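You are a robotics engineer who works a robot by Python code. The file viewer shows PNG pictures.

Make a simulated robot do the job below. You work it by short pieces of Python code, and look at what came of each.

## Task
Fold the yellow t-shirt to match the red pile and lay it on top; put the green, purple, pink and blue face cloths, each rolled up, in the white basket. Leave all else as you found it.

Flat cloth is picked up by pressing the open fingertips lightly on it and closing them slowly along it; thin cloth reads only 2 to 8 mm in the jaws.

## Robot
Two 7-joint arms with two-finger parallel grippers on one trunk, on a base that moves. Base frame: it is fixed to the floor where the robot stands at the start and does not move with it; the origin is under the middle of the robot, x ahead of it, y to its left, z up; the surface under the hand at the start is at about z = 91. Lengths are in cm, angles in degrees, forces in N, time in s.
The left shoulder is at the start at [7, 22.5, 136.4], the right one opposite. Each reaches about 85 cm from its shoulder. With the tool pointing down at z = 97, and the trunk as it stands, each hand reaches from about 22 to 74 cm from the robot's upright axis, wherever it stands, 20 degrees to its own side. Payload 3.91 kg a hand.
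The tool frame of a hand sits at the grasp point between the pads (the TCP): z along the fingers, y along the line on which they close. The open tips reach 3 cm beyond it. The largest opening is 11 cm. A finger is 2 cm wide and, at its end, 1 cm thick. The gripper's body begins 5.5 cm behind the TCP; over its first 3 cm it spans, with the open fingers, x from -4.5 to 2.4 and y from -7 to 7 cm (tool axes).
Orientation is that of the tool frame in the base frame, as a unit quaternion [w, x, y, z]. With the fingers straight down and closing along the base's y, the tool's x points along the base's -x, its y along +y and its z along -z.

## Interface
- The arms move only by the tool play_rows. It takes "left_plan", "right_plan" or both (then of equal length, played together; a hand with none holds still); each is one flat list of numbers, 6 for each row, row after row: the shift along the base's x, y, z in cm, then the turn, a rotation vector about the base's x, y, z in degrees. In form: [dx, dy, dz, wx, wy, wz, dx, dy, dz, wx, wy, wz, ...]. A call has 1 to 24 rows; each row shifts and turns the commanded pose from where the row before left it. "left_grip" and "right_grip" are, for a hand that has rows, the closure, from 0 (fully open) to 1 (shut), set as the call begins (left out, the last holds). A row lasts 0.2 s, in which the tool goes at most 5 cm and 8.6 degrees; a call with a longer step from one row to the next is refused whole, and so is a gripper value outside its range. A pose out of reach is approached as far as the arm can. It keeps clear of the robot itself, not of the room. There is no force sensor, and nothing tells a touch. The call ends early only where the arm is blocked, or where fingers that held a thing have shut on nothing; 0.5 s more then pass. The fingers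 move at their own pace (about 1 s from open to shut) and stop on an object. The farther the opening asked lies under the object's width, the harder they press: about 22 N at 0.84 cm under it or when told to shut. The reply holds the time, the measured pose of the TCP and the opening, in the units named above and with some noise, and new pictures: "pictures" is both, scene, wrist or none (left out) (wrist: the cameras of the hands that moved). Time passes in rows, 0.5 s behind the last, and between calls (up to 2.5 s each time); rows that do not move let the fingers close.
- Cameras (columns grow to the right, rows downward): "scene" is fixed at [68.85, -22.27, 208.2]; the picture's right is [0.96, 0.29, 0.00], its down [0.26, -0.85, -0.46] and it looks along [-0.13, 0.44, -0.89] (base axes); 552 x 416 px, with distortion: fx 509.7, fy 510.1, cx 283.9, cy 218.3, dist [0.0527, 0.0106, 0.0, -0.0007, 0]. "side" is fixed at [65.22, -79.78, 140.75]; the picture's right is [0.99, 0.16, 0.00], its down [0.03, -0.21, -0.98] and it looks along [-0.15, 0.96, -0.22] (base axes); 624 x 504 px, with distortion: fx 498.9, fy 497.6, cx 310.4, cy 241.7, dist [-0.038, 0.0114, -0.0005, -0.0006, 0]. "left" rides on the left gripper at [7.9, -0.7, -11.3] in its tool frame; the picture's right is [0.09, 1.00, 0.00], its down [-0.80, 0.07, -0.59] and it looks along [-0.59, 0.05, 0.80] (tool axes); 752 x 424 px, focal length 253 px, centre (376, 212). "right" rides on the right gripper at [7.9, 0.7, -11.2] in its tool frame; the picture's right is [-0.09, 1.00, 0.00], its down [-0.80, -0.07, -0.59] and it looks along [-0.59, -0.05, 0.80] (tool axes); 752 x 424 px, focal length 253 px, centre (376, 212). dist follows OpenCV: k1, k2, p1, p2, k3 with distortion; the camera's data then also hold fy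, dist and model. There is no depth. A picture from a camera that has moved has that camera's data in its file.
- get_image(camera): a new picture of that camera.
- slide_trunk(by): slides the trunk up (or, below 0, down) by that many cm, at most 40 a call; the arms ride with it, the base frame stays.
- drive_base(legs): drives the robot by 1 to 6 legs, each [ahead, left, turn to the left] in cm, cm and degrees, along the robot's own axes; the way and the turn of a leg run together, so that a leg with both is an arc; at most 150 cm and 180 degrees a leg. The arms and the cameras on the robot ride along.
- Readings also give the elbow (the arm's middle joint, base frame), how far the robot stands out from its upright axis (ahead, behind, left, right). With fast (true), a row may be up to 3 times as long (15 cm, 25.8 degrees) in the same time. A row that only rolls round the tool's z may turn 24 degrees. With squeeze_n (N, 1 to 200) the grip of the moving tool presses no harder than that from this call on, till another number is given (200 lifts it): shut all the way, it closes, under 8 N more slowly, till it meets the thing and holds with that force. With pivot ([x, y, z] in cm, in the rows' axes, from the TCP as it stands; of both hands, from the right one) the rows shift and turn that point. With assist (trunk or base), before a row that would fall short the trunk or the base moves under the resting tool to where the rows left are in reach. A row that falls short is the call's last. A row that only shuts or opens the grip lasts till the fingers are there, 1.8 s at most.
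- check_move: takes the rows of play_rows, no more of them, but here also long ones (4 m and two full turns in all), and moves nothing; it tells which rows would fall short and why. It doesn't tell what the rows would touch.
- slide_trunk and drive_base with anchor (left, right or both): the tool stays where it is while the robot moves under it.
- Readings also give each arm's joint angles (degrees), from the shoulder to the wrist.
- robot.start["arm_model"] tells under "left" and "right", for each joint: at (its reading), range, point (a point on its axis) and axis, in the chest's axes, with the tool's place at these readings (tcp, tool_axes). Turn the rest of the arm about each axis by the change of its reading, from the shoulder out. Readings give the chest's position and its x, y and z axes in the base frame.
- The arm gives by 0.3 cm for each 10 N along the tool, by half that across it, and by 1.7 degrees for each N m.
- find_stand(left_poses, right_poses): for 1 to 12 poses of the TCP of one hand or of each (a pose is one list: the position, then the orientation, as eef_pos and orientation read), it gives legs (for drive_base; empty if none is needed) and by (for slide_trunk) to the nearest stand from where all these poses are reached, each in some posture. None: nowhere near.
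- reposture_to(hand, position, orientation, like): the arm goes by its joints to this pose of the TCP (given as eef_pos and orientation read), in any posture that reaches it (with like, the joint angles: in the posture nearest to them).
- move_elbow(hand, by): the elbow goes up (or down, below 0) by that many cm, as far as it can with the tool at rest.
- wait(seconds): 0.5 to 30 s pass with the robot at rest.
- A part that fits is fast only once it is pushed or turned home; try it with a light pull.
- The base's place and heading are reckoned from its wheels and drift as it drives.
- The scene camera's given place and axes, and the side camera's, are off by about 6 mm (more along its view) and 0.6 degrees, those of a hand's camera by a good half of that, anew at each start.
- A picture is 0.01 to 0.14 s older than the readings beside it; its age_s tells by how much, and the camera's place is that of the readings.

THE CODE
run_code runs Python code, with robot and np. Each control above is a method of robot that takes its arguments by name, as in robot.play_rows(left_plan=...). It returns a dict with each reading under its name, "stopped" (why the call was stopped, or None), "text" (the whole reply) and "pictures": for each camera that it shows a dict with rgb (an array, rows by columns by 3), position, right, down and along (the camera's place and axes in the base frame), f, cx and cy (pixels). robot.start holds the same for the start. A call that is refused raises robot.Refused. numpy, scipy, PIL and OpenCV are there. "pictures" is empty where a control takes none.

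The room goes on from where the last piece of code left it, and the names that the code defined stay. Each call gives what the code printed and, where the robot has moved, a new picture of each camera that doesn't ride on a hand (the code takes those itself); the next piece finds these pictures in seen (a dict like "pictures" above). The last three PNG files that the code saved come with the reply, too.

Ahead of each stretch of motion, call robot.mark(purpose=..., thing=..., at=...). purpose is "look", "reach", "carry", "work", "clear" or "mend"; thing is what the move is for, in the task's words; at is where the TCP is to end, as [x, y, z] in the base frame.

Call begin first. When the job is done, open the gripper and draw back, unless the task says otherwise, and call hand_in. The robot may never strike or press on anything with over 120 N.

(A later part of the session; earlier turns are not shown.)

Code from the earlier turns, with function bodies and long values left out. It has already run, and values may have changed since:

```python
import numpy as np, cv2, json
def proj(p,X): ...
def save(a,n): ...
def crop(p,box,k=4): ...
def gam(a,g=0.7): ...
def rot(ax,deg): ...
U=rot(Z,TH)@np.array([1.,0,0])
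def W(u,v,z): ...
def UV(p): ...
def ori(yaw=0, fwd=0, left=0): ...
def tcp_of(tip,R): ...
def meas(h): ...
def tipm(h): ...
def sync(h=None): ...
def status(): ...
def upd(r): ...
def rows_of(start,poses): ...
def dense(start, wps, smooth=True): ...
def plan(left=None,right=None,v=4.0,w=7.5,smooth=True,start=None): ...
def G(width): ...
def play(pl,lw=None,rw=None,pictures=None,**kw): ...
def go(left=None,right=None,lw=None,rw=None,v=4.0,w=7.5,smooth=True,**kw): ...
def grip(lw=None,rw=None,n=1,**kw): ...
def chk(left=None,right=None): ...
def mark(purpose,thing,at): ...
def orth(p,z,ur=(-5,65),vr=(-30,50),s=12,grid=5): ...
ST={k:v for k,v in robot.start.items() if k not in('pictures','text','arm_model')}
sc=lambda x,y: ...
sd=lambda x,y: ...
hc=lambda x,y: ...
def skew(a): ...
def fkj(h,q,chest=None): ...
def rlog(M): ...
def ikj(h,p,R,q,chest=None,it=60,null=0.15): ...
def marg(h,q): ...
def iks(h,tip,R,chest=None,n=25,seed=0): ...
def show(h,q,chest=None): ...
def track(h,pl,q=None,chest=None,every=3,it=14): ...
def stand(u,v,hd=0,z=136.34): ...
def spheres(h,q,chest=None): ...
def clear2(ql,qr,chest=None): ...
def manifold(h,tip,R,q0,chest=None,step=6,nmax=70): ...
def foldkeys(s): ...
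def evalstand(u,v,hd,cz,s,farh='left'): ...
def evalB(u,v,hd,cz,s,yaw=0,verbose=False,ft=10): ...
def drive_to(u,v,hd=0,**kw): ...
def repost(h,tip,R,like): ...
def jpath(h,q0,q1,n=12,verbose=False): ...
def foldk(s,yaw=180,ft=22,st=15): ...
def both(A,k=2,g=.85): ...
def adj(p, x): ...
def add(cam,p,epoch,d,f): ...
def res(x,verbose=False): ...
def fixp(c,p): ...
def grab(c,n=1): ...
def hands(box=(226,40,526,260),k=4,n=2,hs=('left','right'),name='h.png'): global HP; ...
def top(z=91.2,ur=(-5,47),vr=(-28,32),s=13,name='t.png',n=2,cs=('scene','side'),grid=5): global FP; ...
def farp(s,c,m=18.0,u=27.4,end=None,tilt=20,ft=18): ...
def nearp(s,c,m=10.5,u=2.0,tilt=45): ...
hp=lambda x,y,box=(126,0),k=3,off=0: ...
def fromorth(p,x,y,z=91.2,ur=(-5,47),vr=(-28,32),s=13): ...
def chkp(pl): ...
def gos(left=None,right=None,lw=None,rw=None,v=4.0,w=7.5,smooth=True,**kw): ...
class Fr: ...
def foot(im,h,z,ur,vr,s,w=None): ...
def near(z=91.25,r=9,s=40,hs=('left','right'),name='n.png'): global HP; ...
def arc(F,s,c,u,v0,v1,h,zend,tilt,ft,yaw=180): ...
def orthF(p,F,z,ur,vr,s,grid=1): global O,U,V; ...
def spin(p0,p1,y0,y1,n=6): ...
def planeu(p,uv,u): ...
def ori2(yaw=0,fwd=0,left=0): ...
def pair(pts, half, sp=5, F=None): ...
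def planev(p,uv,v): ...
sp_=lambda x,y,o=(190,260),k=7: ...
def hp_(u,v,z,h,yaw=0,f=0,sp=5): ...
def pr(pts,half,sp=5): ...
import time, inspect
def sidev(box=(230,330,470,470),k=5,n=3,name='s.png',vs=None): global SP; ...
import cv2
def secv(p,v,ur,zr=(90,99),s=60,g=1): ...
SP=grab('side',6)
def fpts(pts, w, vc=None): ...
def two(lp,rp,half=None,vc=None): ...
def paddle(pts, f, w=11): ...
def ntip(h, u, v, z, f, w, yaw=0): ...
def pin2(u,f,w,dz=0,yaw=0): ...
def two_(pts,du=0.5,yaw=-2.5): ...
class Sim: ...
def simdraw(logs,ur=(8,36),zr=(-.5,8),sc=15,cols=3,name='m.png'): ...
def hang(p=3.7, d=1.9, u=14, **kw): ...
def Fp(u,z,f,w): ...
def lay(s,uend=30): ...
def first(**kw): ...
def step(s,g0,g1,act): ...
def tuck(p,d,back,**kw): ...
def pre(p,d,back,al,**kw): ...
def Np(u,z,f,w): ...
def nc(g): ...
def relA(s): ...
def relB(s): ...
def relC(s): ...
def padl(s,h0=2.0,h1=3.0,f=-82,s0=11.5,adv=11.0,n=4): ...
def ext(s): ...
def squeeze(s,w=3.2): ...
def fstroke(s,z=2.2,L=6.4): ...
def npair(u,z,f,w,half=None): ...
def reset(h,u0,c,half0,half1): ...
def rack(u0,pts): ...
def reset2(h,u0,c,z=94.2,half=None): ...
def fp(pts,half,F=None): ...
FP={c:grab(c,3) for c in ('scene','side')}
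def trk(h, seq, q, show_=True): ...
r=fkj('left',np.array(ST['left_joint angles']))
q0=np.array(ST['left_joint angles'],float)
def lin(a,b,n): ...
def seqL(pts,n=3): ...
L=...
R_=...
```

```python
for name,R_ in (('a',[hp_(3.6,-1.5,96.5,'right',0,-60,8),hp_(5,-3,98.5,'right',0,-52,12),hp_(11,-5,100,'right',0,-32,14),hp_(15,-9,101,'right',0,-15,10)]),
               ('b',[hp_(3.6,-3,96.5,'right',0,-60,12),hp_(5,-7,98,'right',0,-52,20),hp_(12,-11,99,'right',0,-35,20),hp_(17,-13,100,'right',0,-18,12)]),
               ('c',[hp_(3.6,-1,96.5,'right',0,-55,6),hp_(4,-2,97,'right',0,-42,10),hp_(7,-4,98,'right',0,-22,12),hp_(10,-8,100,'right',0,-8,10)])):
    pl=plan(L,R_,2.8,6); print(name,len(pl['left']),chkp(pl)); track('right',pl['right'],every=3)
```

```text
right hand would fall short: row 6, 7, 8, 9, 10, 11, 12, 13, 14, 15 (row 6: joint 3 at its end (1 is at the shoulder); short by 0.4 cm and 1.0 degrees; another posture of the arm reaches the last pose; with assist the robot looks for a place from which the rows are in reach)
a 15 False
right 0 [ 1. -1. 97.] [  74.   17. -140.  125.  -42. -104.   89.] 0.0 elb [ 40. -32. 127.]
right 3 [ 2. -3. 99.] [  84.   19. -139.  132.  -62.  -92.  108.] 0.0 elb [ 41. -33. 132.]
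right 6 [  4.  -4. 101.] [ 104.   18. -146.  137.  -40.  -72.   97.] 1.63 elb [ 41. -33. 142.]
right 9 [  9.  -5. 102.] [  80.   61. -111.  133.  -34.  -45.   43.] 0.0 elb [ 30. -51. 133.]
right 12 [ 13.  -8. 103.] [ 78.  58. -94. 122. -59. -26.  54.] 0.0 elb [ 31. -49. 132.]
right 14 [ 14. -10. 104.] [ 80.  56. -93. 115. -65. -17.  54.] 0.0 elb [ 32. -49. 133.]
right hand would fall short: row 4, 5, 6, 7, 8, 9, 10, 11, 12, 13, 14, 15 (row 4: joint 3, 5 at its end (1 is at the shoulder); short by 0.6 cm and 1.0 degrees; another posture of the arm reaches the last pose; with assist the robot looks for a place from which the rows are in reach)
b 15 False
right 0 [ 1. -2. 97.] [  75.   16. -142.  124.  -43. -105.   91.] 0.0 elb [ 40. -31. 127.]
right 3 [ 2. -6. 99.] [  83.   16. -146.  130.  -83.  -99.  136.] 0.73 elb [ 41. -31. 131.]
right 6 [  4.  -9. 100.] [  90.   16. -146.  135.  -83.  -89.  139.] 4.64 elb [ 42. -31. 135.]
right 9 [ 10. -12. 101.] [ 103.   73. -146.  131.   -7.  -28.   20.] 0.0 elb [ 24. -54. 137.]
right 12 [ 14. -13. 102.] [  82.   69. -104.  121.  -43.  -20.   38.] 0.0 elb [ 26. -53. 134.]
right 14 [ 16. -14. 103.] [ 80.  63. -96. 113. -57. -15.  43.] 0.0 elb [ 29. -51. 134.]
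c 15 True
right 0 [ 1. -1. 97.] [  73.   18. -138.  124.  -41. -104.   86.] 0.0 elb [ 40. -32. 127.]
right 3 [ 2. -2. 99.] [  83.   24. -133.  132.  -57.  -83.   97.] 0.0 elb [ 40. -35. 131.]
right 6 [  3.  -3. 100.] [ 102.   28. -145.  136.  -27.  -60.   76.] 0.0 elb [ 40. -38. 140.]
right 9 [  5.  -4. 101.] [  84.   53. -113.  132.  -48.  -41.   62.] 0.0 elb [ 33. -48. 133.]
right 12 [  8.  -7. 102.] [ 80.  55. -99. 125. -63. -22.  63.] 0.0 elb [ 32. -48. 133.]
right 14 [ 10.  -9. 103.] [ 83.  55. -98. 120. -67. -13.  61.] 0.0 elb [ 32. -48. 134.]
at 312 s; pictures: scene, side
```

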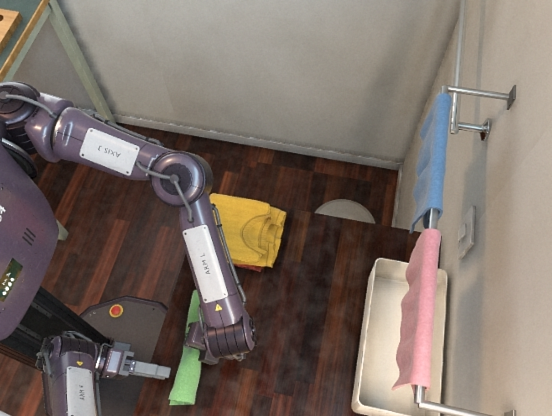

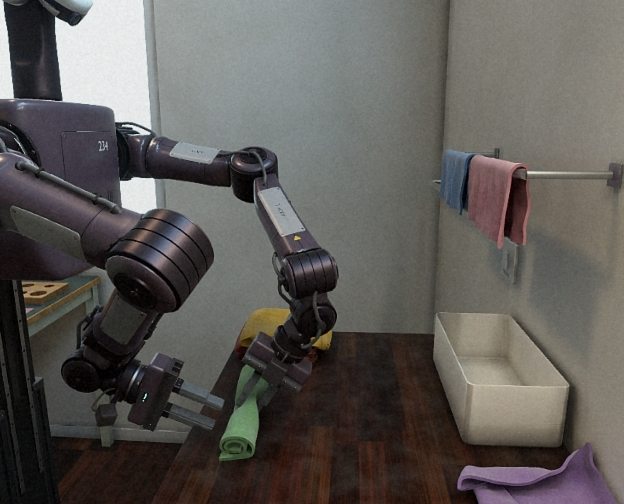

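```python
L=[hp_(8.5,6.8,96.5,'left',0,26,1),hp_(16,9.5,103,'left',0,8,1),hp_(27,13,107,'left',0,-12,1),hp_(37,15.8,108,'left',0,-27,1)]
R_=[hp_(3.4,-0.7,95.5,'right',0,-63,5),hp_(6.5,-1.2,96.2,'right',0,-50,6),hp_(11,-3,98,'right',0,-30,7),hp_(14,-7,100,'right',0,-12,7)]
gos(L,R_,v=2.8,w=6)
status()
SP=grab('side',3); save(secv(SP,3.8,(29,45),(99,113),s=50),'s.png')
save(gam(crop(grab('left',2),(76,0,676,424),2),.85),'h.png')
```

```text
left tip uvz [ 37.22  15.71 107.91] w 2.14 err [ 0.23 -0.08 -0.09] 0.2 q [105.9, 13.5, -122.1, 71.2, -52.9, 0.3, 60.7] elb [36.1, 26.1, 143.5]
right tip uvz [ 14.    -6.93 100.01] w 3.1 err [-0.01  0.04  0.01] 0.5 q [101.2, 45.1, -119.0, 116.2, -56.2, -10.7, 66.8] elb [35.4, -44.6, 139.8]
t 315.5 chest [3.51, -4.6, 136.4] base [2.78, -4.42, 4.7]
at 316 s; pictures: scene, side, s.png, h.png
```

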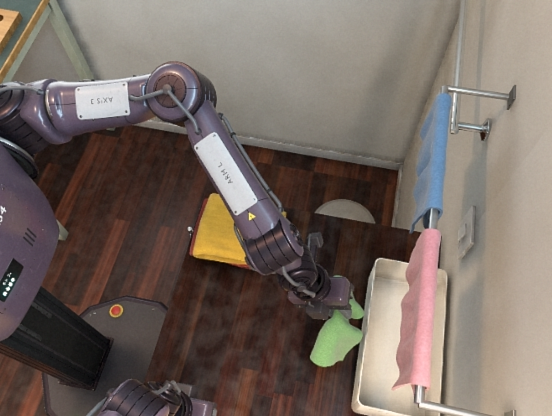

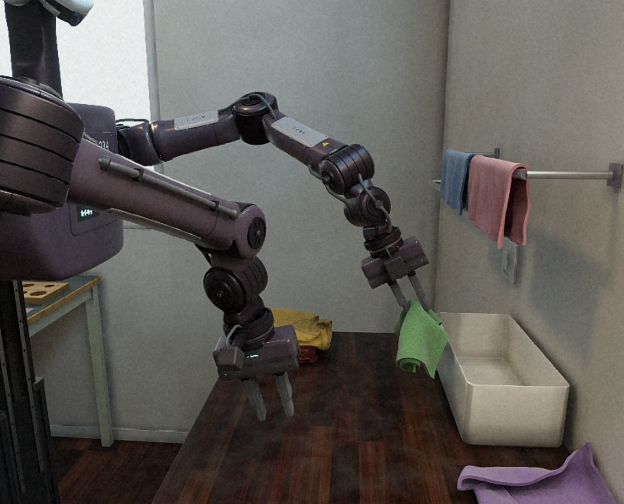

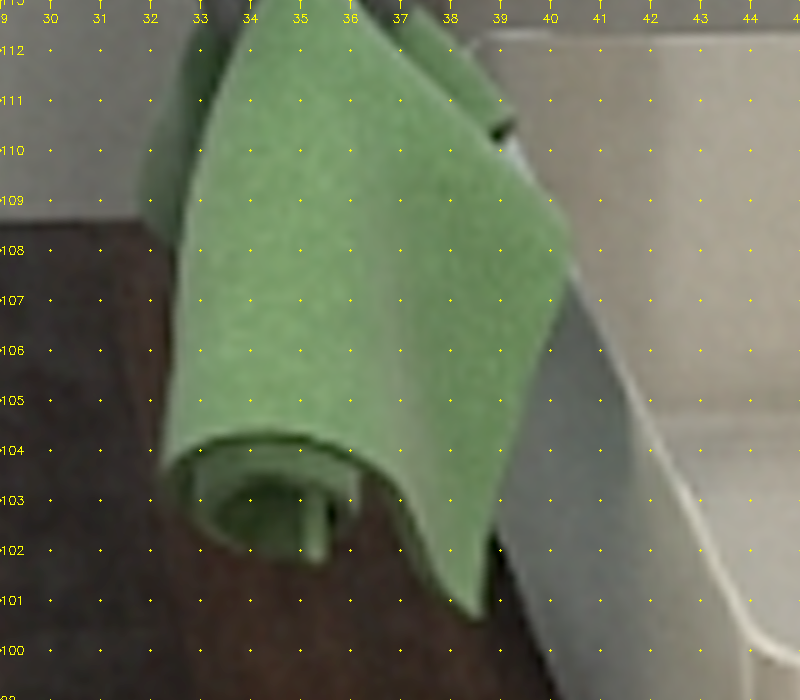

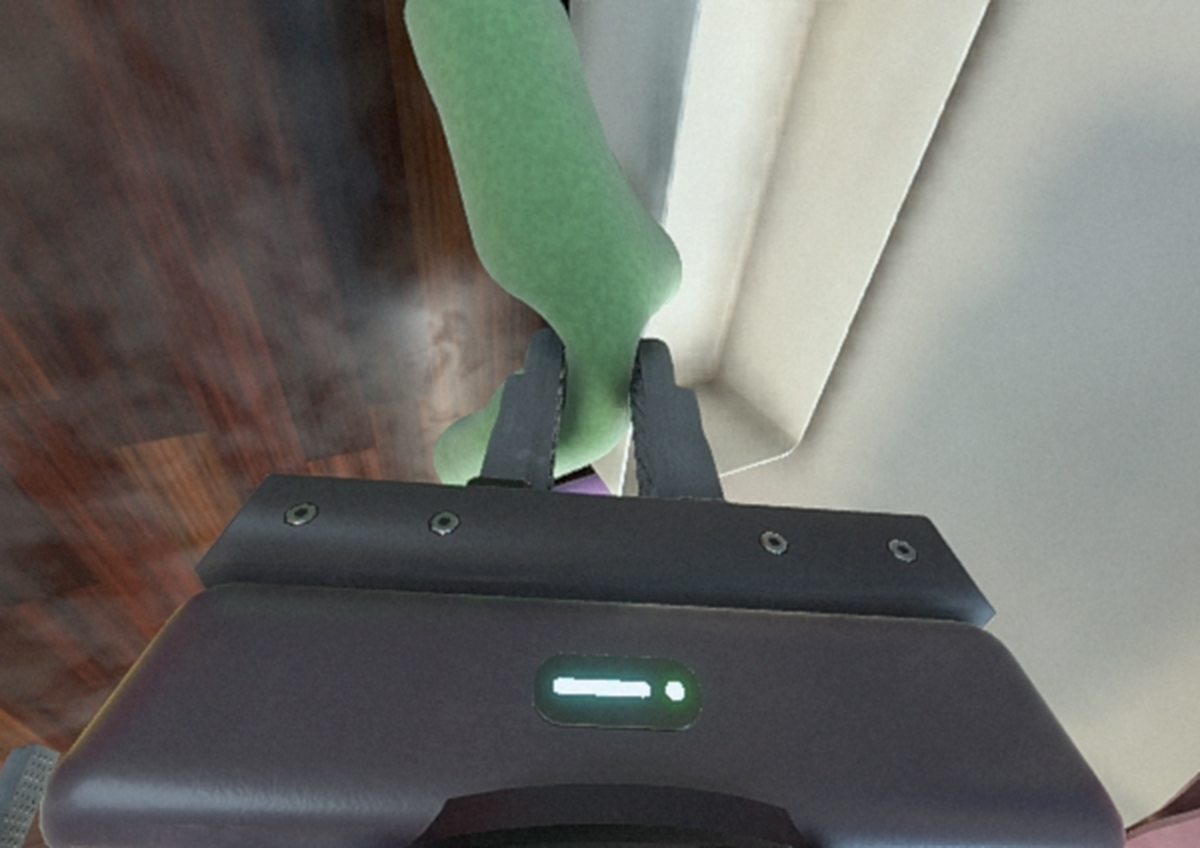

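```python
SP=grab('side',3); SC=grab('scene',3); HL=grab('left',2)
save(secv(SP,15.8,(14,62),(98,146),s=20,g=2),'s.png')
p,R,pts,axs=fkj('left',np.array(ST['left_joint angles'])); print([UV(a).round(1) for a in pts[3:]])
save(np.hstack([gam(crop(SC,(280,220,460,400),4),.85)]),'a.png')
save(gam(crop(SP,(380,135,560,255),6),.85),'b.png')
```

```text
[array([  4.2,  35. , 143.4]), array([ 23.5,  16. , 134.3]), array([ 26.9,  15.9, 127.6]), array([ 29.4,  15.9, 122.8])]
at 316 s; pictures: s.png, a.png, b.png
```

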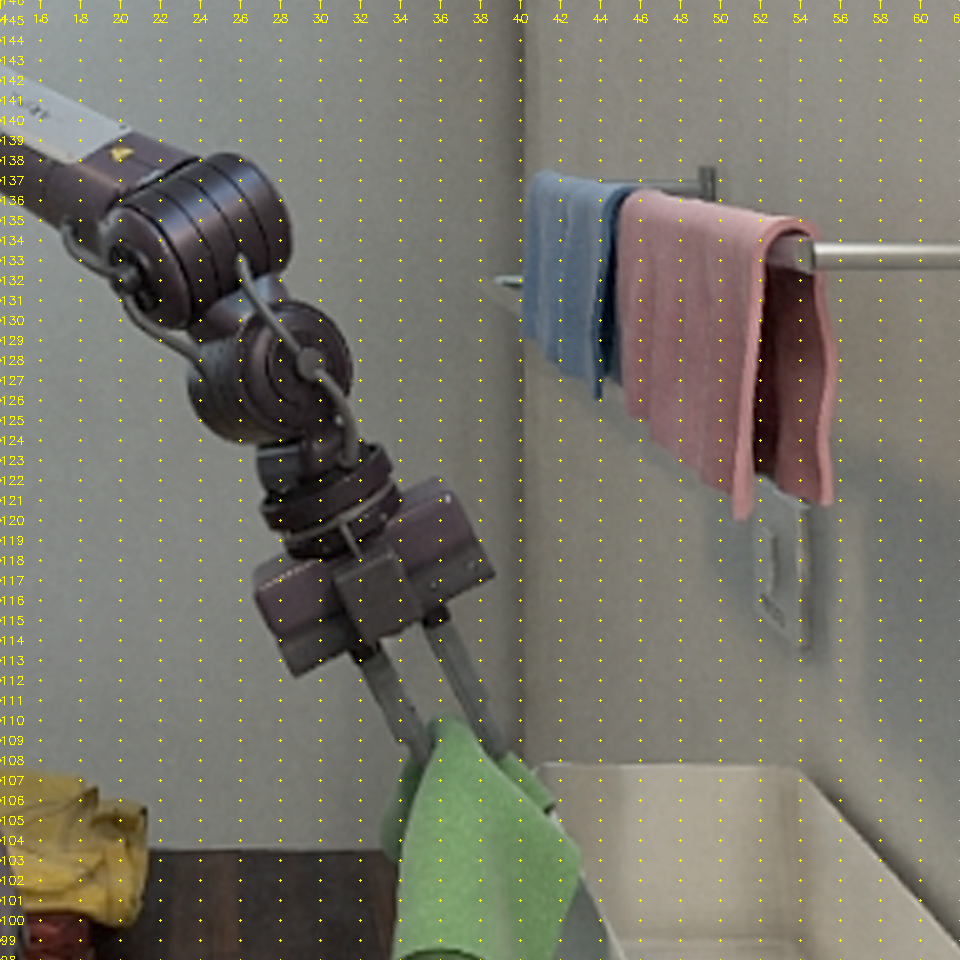

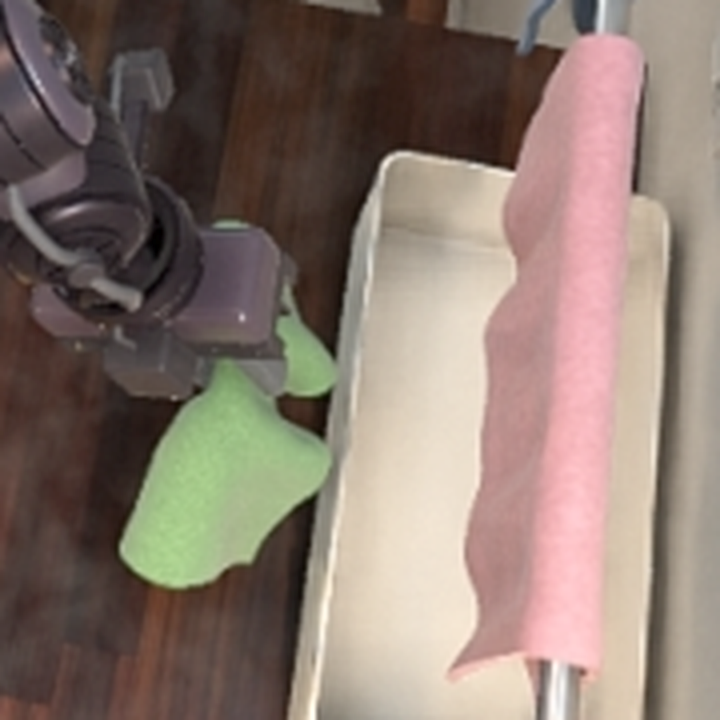

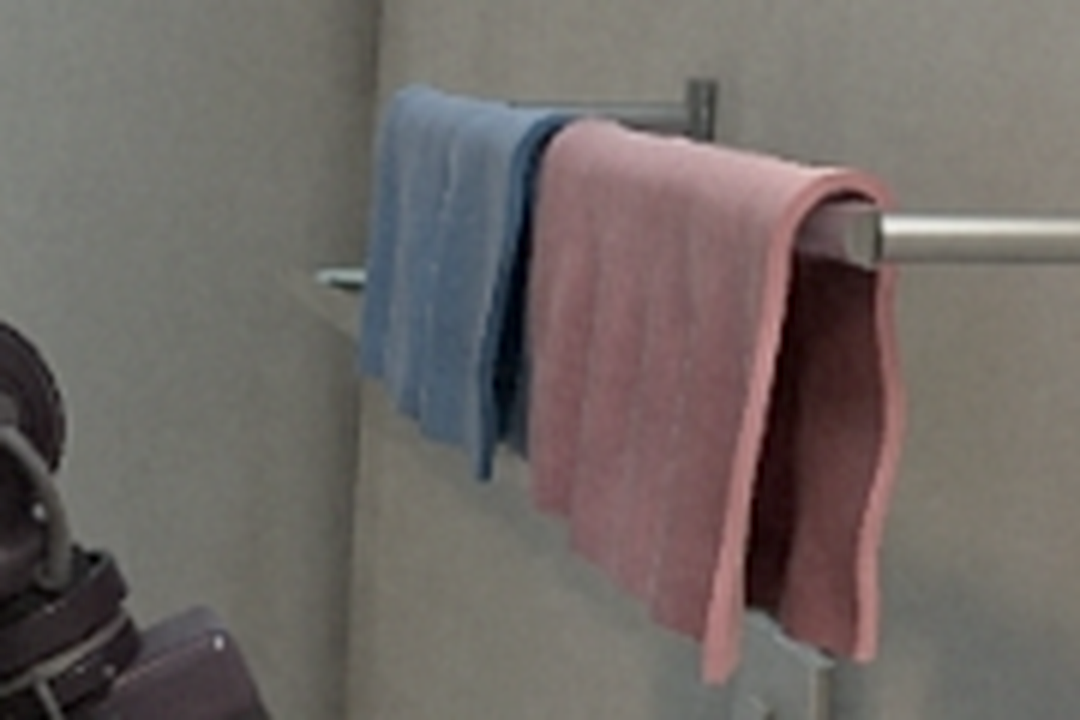

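```python
HR=grab('right',2)
save(gam(HR['rgb'],.8),'h.png')
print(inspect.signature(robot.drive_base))
st=robot.start['pictures']; print(st.keys())
save(np.vstack([gam(st[c]['rgb'],.8) for c in ('left','right')]),'a.png')
```

```text
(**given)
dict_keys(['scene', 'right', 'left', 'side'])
at 316 s; pictures: h.png, a.png
```

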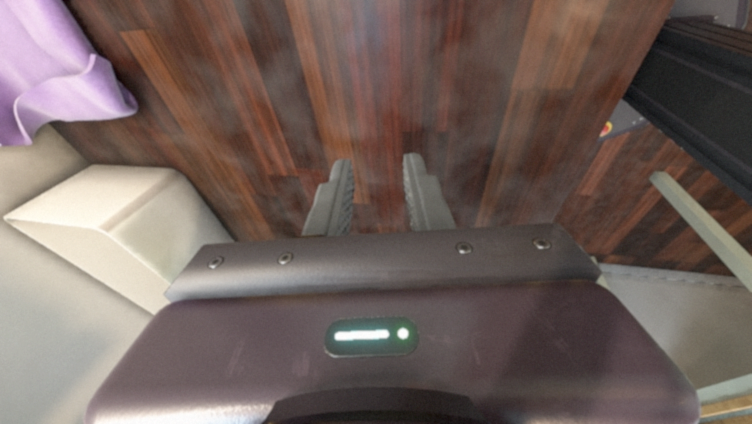

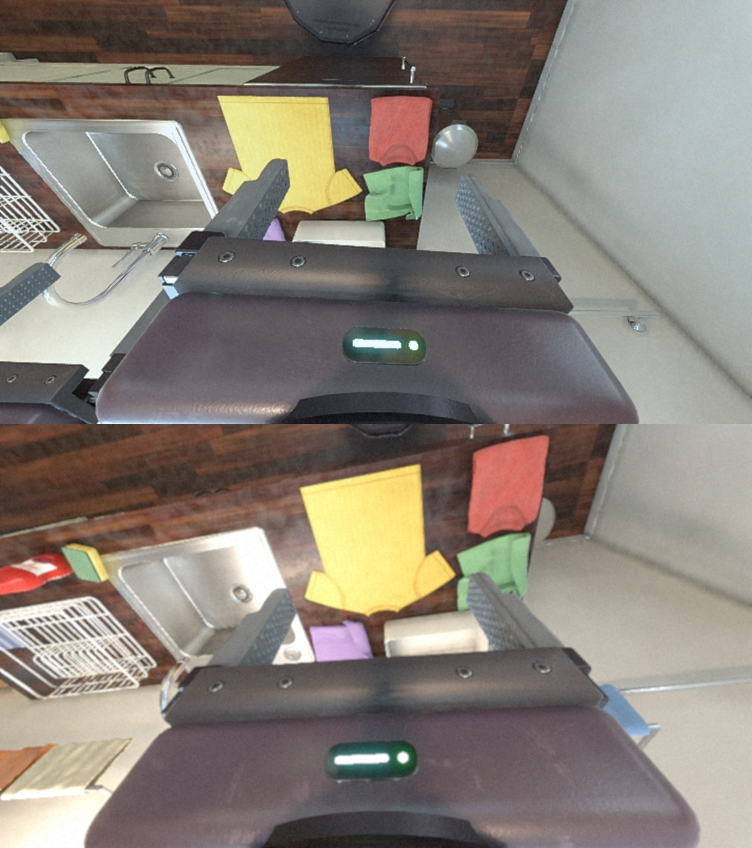

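```python
r=upd(robot.drive_base(legs=[[0,0,-55]],anchor='left')); print(r['stopped'], r['text'][:400]); sync()
status()
SP=grab('side',3); save(secv(SP,15.8,(14,62),(94,146),s=18,g=2),'s.png')
print(UV(proj_:=planev(SP,(416,312),15.8)) if False else '')
```

```text
None t: 324.9
left_eef_pos: [70.23, 5.23, 110.56]
left_orientation: [0.168, 0.682, 0.692, 0.163]
left_gripper_width: 2.14
left_joint angles: [125.8, 120.5, -113.0, 111.9, -84.1, -32.5, 43.1]
left_elbow: [40.4, 27.5, 127.8]
right_eef_pos: [17.72, -49.62, 102.94]
right_orientation: [0.092, -0.314, 0.942, -0.081]
right_gripper_width: 3.1
right_joint angles: [101.0, 45.0, -119.1, 115.6, -56.0, -10.5, 66.4]
left tip uvz [ 37.52  11.61 107.89] w 2.14 err [0. 0. 0.] 0.0 q [125.8, 120.5, -113.0, 111.9, -84.1, -32.5, 43.1] elb [40.4, 27.5, 127.8]
right tip uvz [-19.84 -39.17 100.03] w 3.1 err [0. 0. 0.] 0.0 q [101.0, 45.0, -119.1, 115.6, -56.0, -10.5, 66.4] elb [-14.1, -53.2, 139.8]
t 324.9 chest [3.18, -4.76, 136.45] base [2.99, -4.71, -53.9]
at 326 s; pictures: scene, side, s.png
```

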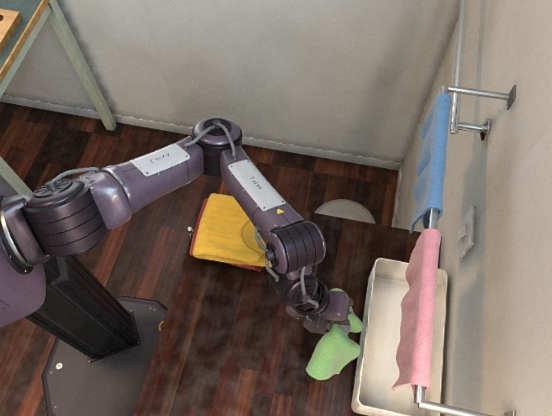

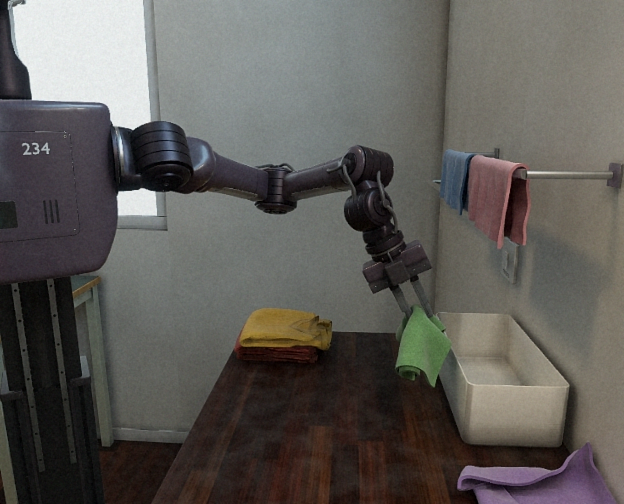

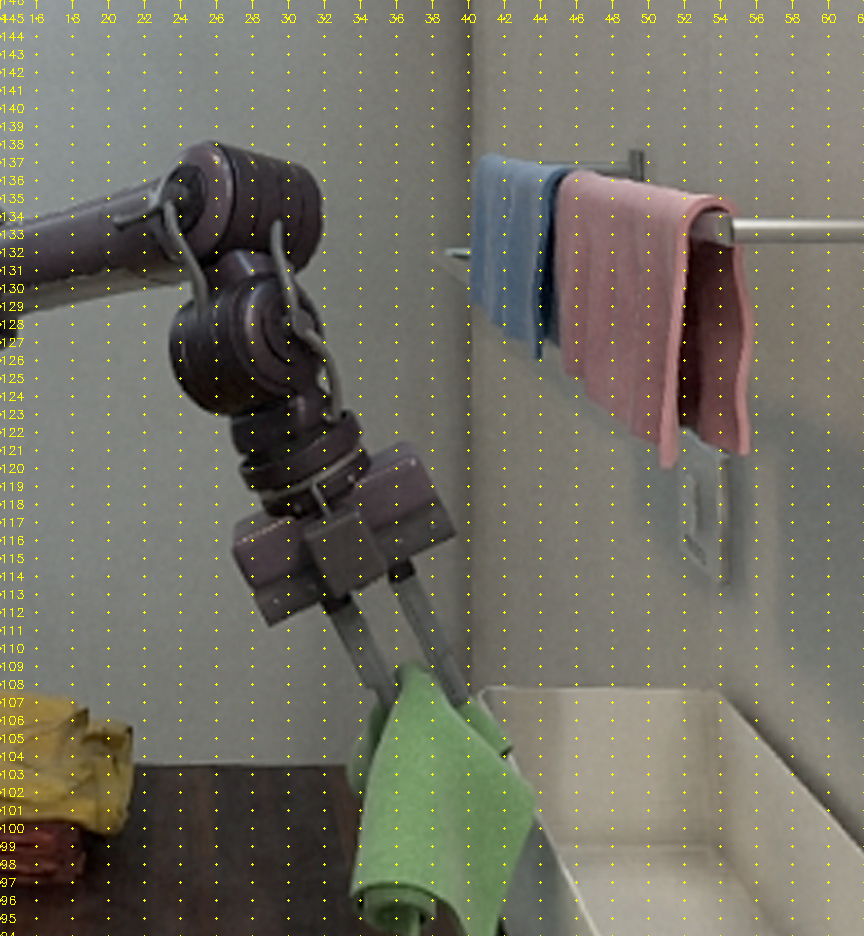

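```python
HL2=grab('left',2)
save(np.hstack([orth(HL,102,(40,63),(-4,36),16,2),orth(HL2,102,(40,63),(-4,36),16,2)]),'t.png')
T=meas('left'); print(T[1].round(3)); print((hp_(37,15.8,108,'left',0,-27,1)[1]).round(3))
Lin=[hp_(41,14.5,111.5,'left',0,-36,1),hp_(46,15.8,111.5,'left',0,-46,1),hp_(49.5,15.8,110.3,'left',0,-48,1),hp_(50.5,15.8,106,'left',0,-41,1),hp_(52,15.8,101,'left',0,-32,1),hp_(55.2,15.8,93,'left',0,-20,1)]
pl=plan(Lin,None,2.5,6); print(len(pl['left']),chkp(pl)); track('left',pl['left'],every=2)
import PIL
def showtool(p,h='left',k=4,box=None):
    P,R=meas(h); w=ST[h+'_gripper_width']; im=p['rgb'].copy()
    pts=[P+R@np.array([x,y,z]) for x in(-1,1) for y in(-w/2-1,w/2+1) for z in (3,)]+[P+R@np.array([x,y,-5.5]) for x in(-2.4,2.4) for y in(-5.6,5.6)]
    px=np.array(proj(p,np.array(pts))); c=px.mean(0).astype(int); box=(c[0]-55,c[1]-55,c[0]+55,c[1]+55)
    a=gam(crop(p,box,k),.8).copy()
    for x,y in px: cv2.circle(a,(int((x-box[0]+.5)*k),int((y-box[1]+.5)*k)),3,(255,0,0),1)
    return a
save(np.hstack([showtool(grab('scene',2),k=5),showtool(SP,k=5)]),'a.png')
```

```text
[[-0.012  0.89   0.455]
 [ 1.     0.015 -0.004]
 [-0.01   0.455 -0.89 ]]
[[-0.071  0.888  0.454]
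 [ 0.997  0.07   0.018]
 [-0.016  0.454 -0.891]]
14 True
left 0 [ 37.  12. 112.] [ 108.  118. -102.  113.  -76.  -28.   46.] 0.0 elb [ 41.  29. 132.]
left 2 [ 40.  15. 114.] [ 91. 121. -92. 113. -63. -28.  44.] 0.0 elb [ 39.  30. 136.]
left 4 [ 45.  16. 114.] [ 84. 120. -94. 109. -43. -31.  36.] 0.0 elb [ 39.  30. 138.]
left 6 [ 48.  16. 111.] [ 78. 113. -95.  99. -38. -26.  36.] 0.0 elb [ 42.  28. 138.]
left 8 [ 49.  16. 106.] [ 72. 105. -94.  87. -40. -17.  38.] 0.0 elb [ 46.  25. 138.]
left 10 [ 51.  16. 101.] [ 65.  95. -92.  71. -42.  -6.  38.] 0.0 elb [ 49.  21. 137.]
left 12 [54. 16. 97.] [ 59.  82. -89.  50. -44.   5.  33.] 0.0 elb [ 52.  16. 133.]
left 13 [54. 16. 96.] [ 57.  78. -87.  43. -46.   7.  31.] 0.0 elb [ 53.  14. 132.]
at 326 s; pictures: scene, side, t.png, a.png
```

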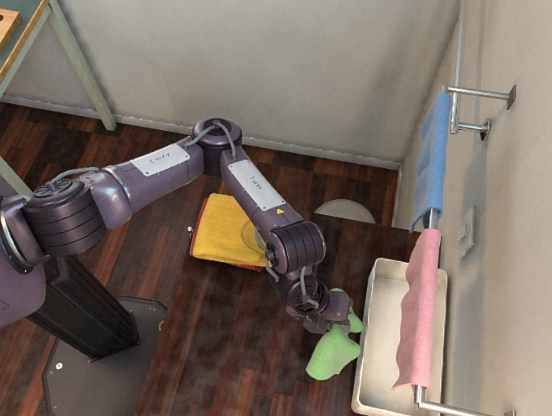

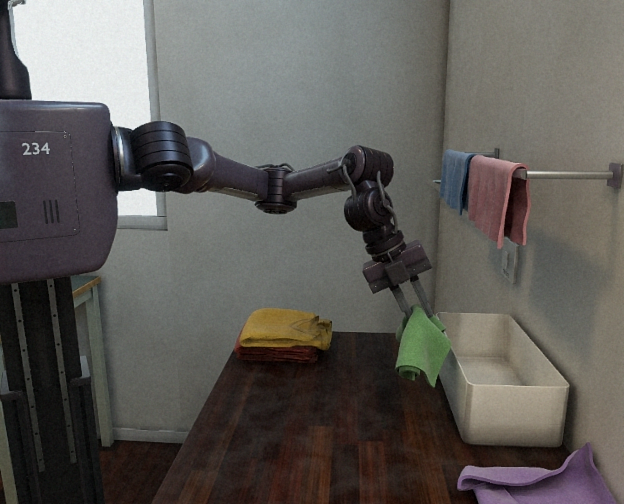

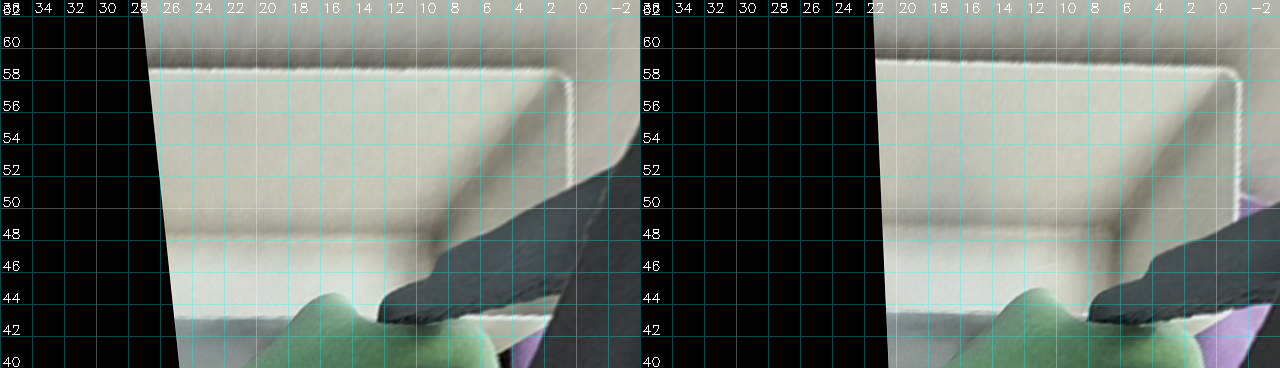

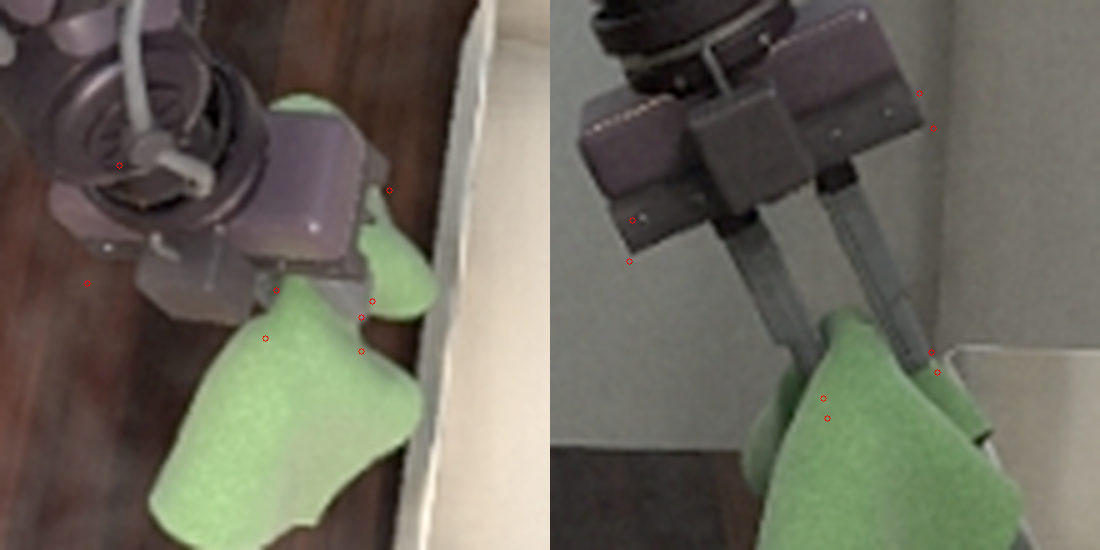

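```python
DU,BV,DY=0.4,14.4,-1.3
def bp(u,z,f,dv=0): return hp_(u+DU,BV+dv,z,'left',DY,f,1)
gos([bp(40.5,111.5,-36,-1),bp(46,111.5,-46),bp(49.5,110.3,-48),bp(50.3,106,-41),bp(51,102,-33)],None,v=2.3,w=6)
status()
SP=grab('side',2); SC=grab('scene',2)
save(np.hstack([gam(crop(SC,(310,230,470,410),4),.85),gam(crop(SP,(420,190,580,370),4),.85)]),'a.png')
save(gam(crop(grab('left',2),(76,0,676,300),2),.85),'h.png')
```

```text
left tip uvz [ 51.38  14.42 102.  ] w 2.12 err [-0.04  0.02 -0.01] 0.4 q [117.4, 106.9, -125.3, 82.8, -49.8, -22.8, 26.5] elb [45.2, 25.1, 132.1]
right tip uvz [-19.85 -39.14 100.04] w 3.1 err [-0.01  0.03  0.01] 0.0 q [101.1, 45.2, -119.1, 115.8, -56.0, -10.5, 66.4] elb [-14.2, -53.2, 139.8]
t 328.7 chest [3.25, -4.75, 136.41] base [2.99, -4.71, -53.8]
at 330 s; pictures: scene, side, a.png, h.png
```

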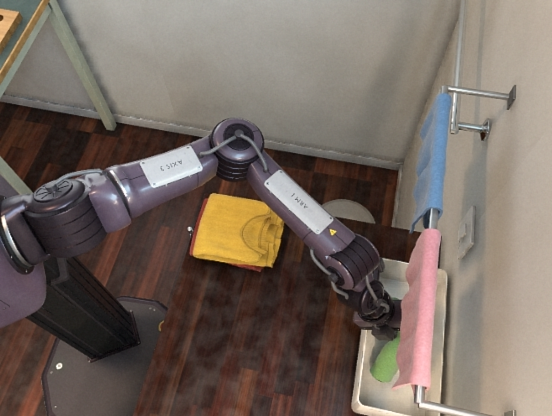

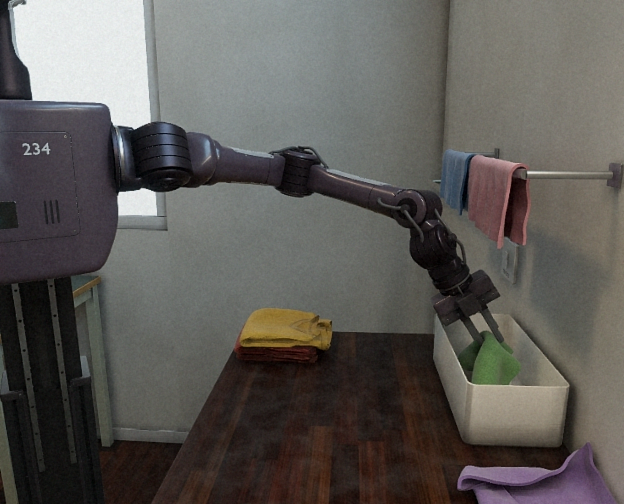

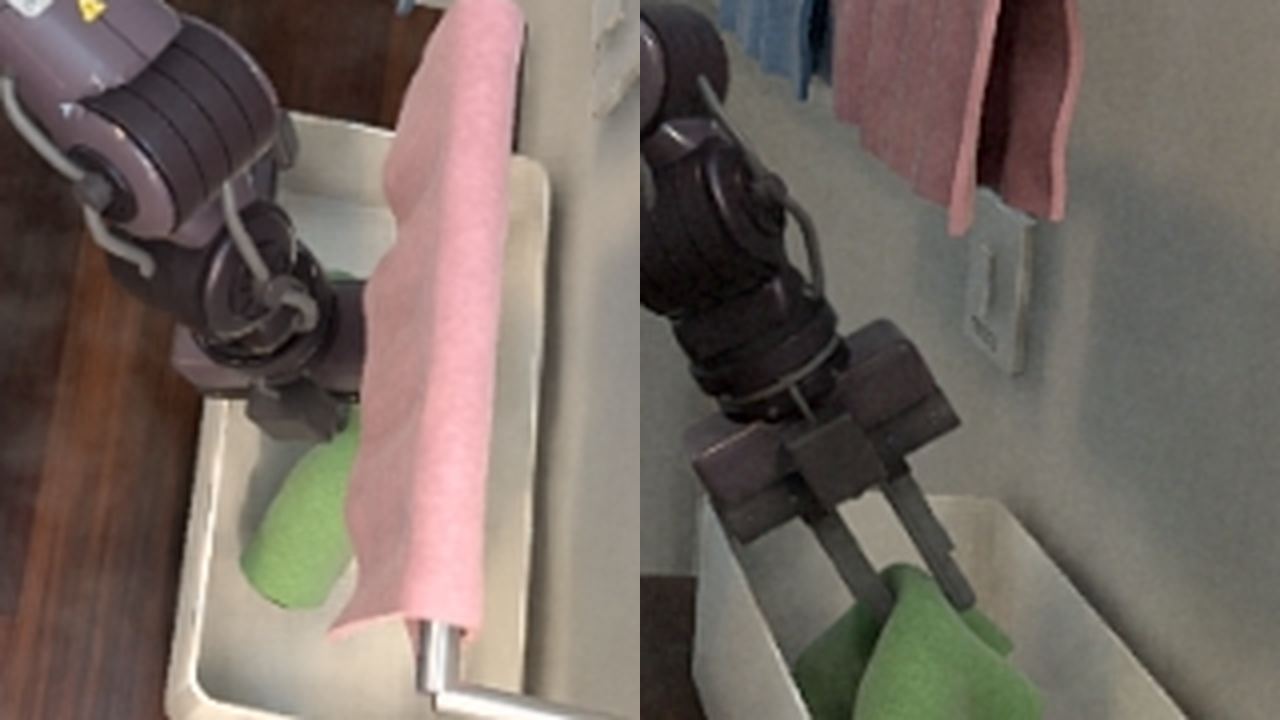

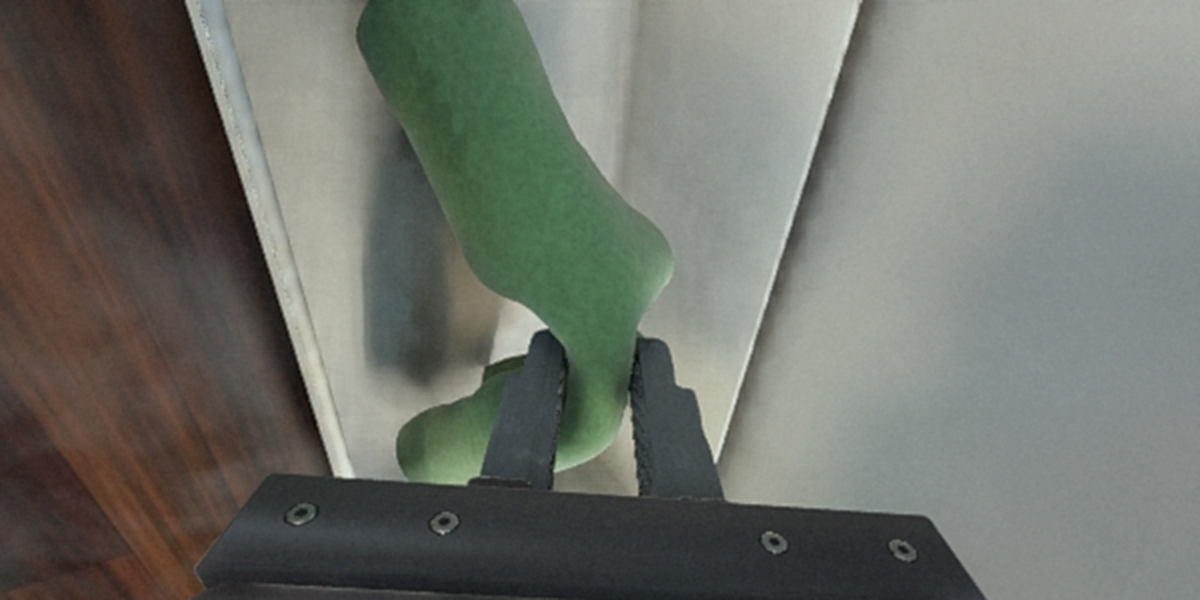

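```python
def wristpath(h,poses,q=None,null=0.0):
    q=np.array(ST[h+'_joint angles'],float) if q is None else q
    for tip,R in poses:
        q,e=ikj(h,tcp_of(tip,R),R,q,it=30,null=null); p,Rr,pts,ax=fkj(h,q)
        a=ax[4]; top=max(UV(pts[4]+s*4*a)[2] for s in(-1,1))+3.3*np.sqrt(1-a[2]**2); fu=max(UV(pts[4]+s*4*a)[0] for s in(-1,1))+3.3*np.sqrt(1-(a@U)**2)
        print(UV(tip).round(1),q.round(0),round(e,2),'J5',UV(pts[4]).round(1),'top %.1f front %.1f'%(top,fu),'elb',UV(pts[3]).round(0))
Ld=[bp(51,102,-33),bp(52.5,99.5,-30),bp(54,96.5,-27),bp(55.3,93,-23)]
wristpath('left',Ld); print(); wristpath('left',Ld,null=0.15)
```

```text
[ 51.4  14.4 102. ] [ 117.  106. -126.   82.  -50.  -22.   27.] 0.0 J5 [ 36.8  17.8 126.9] top 130.6 front 41.8 elb [ 13.  33. 132.]
[52.9 14.4 99.5] [ 118.   98. -134.   73.  -46.  -14.   30.] 0.0 J5 [ 39.1  16.8 125.3] top 128.7 front 44.1 elb [ 16.  31. 134.]
[54.4 14.4 96.5] [ 113.   87. -146.   64.  -39.   -1.   39.] 0.0 J5 [ 41.1  15.3 122.8] top 127.0 front 46.2 elb [ 18.  26. 136.]
[55.7 14.4 93. ] [  95.   75. -146.   51.  -29.   14.   51.] 0.0 J5 [ 43.   14.1 119.4] top 124.3 front 48.0 elb [ 20.  21. 135.]

[ 51.4  14.4 102. ] [  88.  102. -107.   83.  -45.  -17.   35.] 0.0 J5 [ 36.6  17.  127.1] top 130.6 front 41.7 elb [ 14.  32. 136.]
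[52.9 14.4 99.5] [ 71.  95. -96.  74. -42.  -9.  37.] 0.0 J5 [ 38.9  16.2 125.3] top 129.1 front 44.0 elb [ 16.  30. 136.]
[54.4 14.4 96.5] [ 59.  88. -88.  63. -41.  -3.  36.] 0.0 J5 [ 41.3  15.6 122.9] top 126.9 front 46.3 elb [ 18.  27. 135.]
[55.7 14.4 93. ] [ 53.  79. -82.  47. -43.   3.  31.] 0.0 J5 [ 44.   14.8 120. ] top 124.2 front 48.8 elb [ 19.  23. 132.]
at 330 s; pictures: none, as the robot has not moved
```

```python
gos([bp(52.8,99.5,-30),bp(54.6,96.5,-27),bp(55.4,93.1,-23)],None,v=1.3,w=6)
status()
def bview(k=4):
    global SP,SC,HL
    SP=grab('side',2); SC=grab('scene',2); HL=grab('left',2)
    save(np.hstack([gam(crop(SC,(330,230,470,416),k),.85),gam(crop(SP,(420,204,580,390),k),.85)]),'a.png')
    save(gam(crop(HL,(126,0,626,280),2),.8),'h.png')
bview()
```

```text
left tip uvz [55.75 14.23 93.16] w 2.12 err [-0.06 -0.17  0.05] 0.3 q [80.5, 79.1, -121.0, 50.9, -36.1, 8.5, 41.5] elb [52.8, 14.6, 134.2]
right tip uvz [-19.82 -39.15 100.03] w 3.1 err [0.02 0.02 0.  ] 0.0 q [101.1, 45.1, -119.1, 115.8, -56.0, -10.5, 66.4] elb [-14.2, -53.2, 139.8]
t 332.8 chest [3.28, -4.79, 136.43] base [2.99, -4.71, -53.8]
at 333 s; pictures: scene, side, a.png, h.png
```

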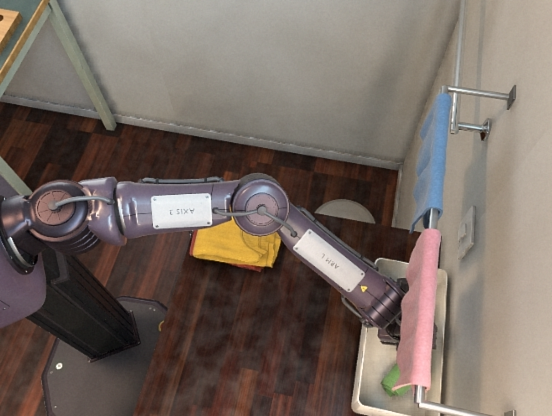

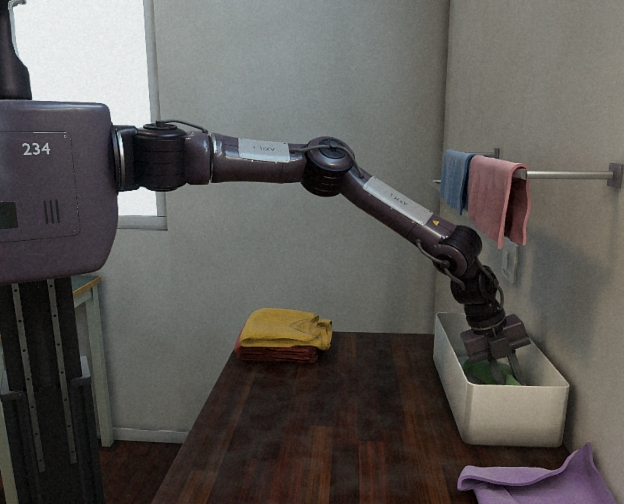

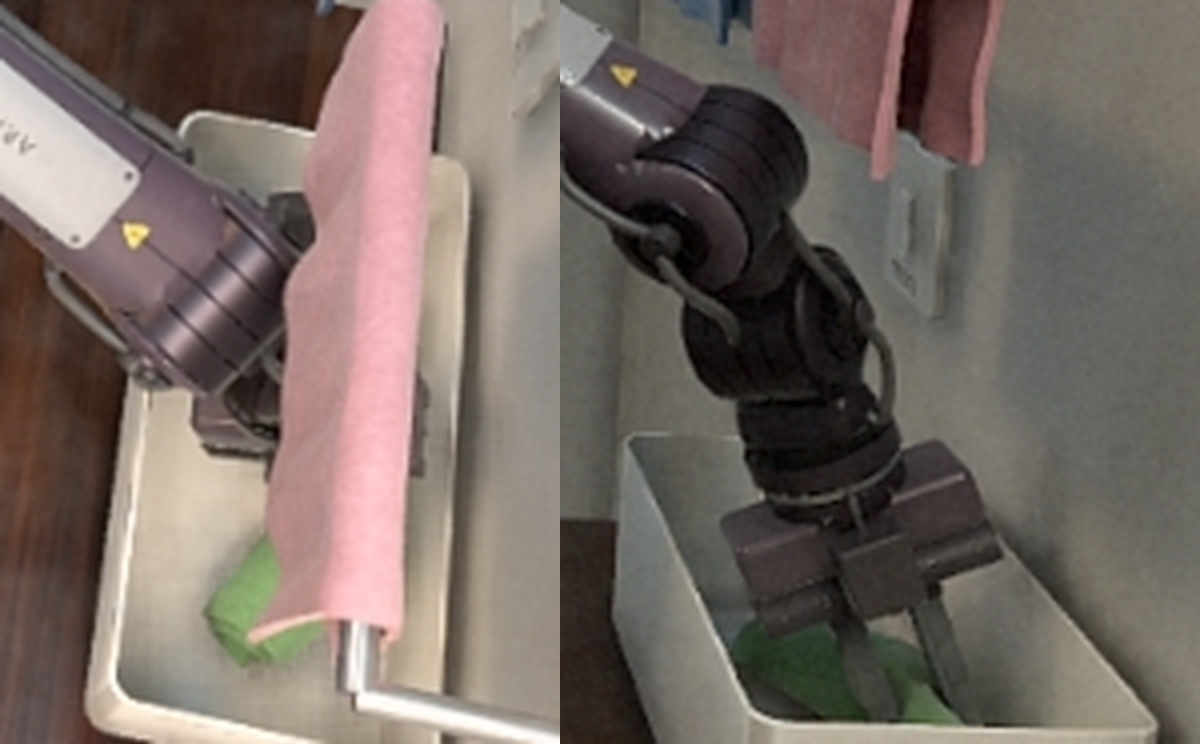

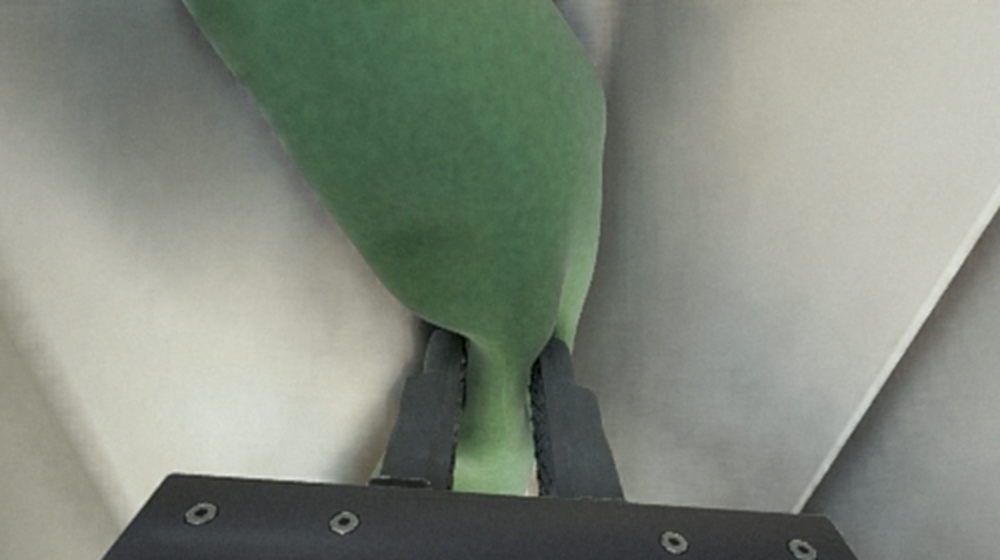

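```python
save(np.hstack([orth(HL,93.3,(42,61),(-3,33),18,2),orth(SC,93.3,(42,61),(-3,33),18,2)]),'t.png')
save(gam(crop(HL,(76,0,676,424),2),.7),'h.png')
save(gam(crop(SP,(450,340,550,400),10),.6),'s.png')
```

```text
at 333 s; pictures: t.png, h.png, s.png
```

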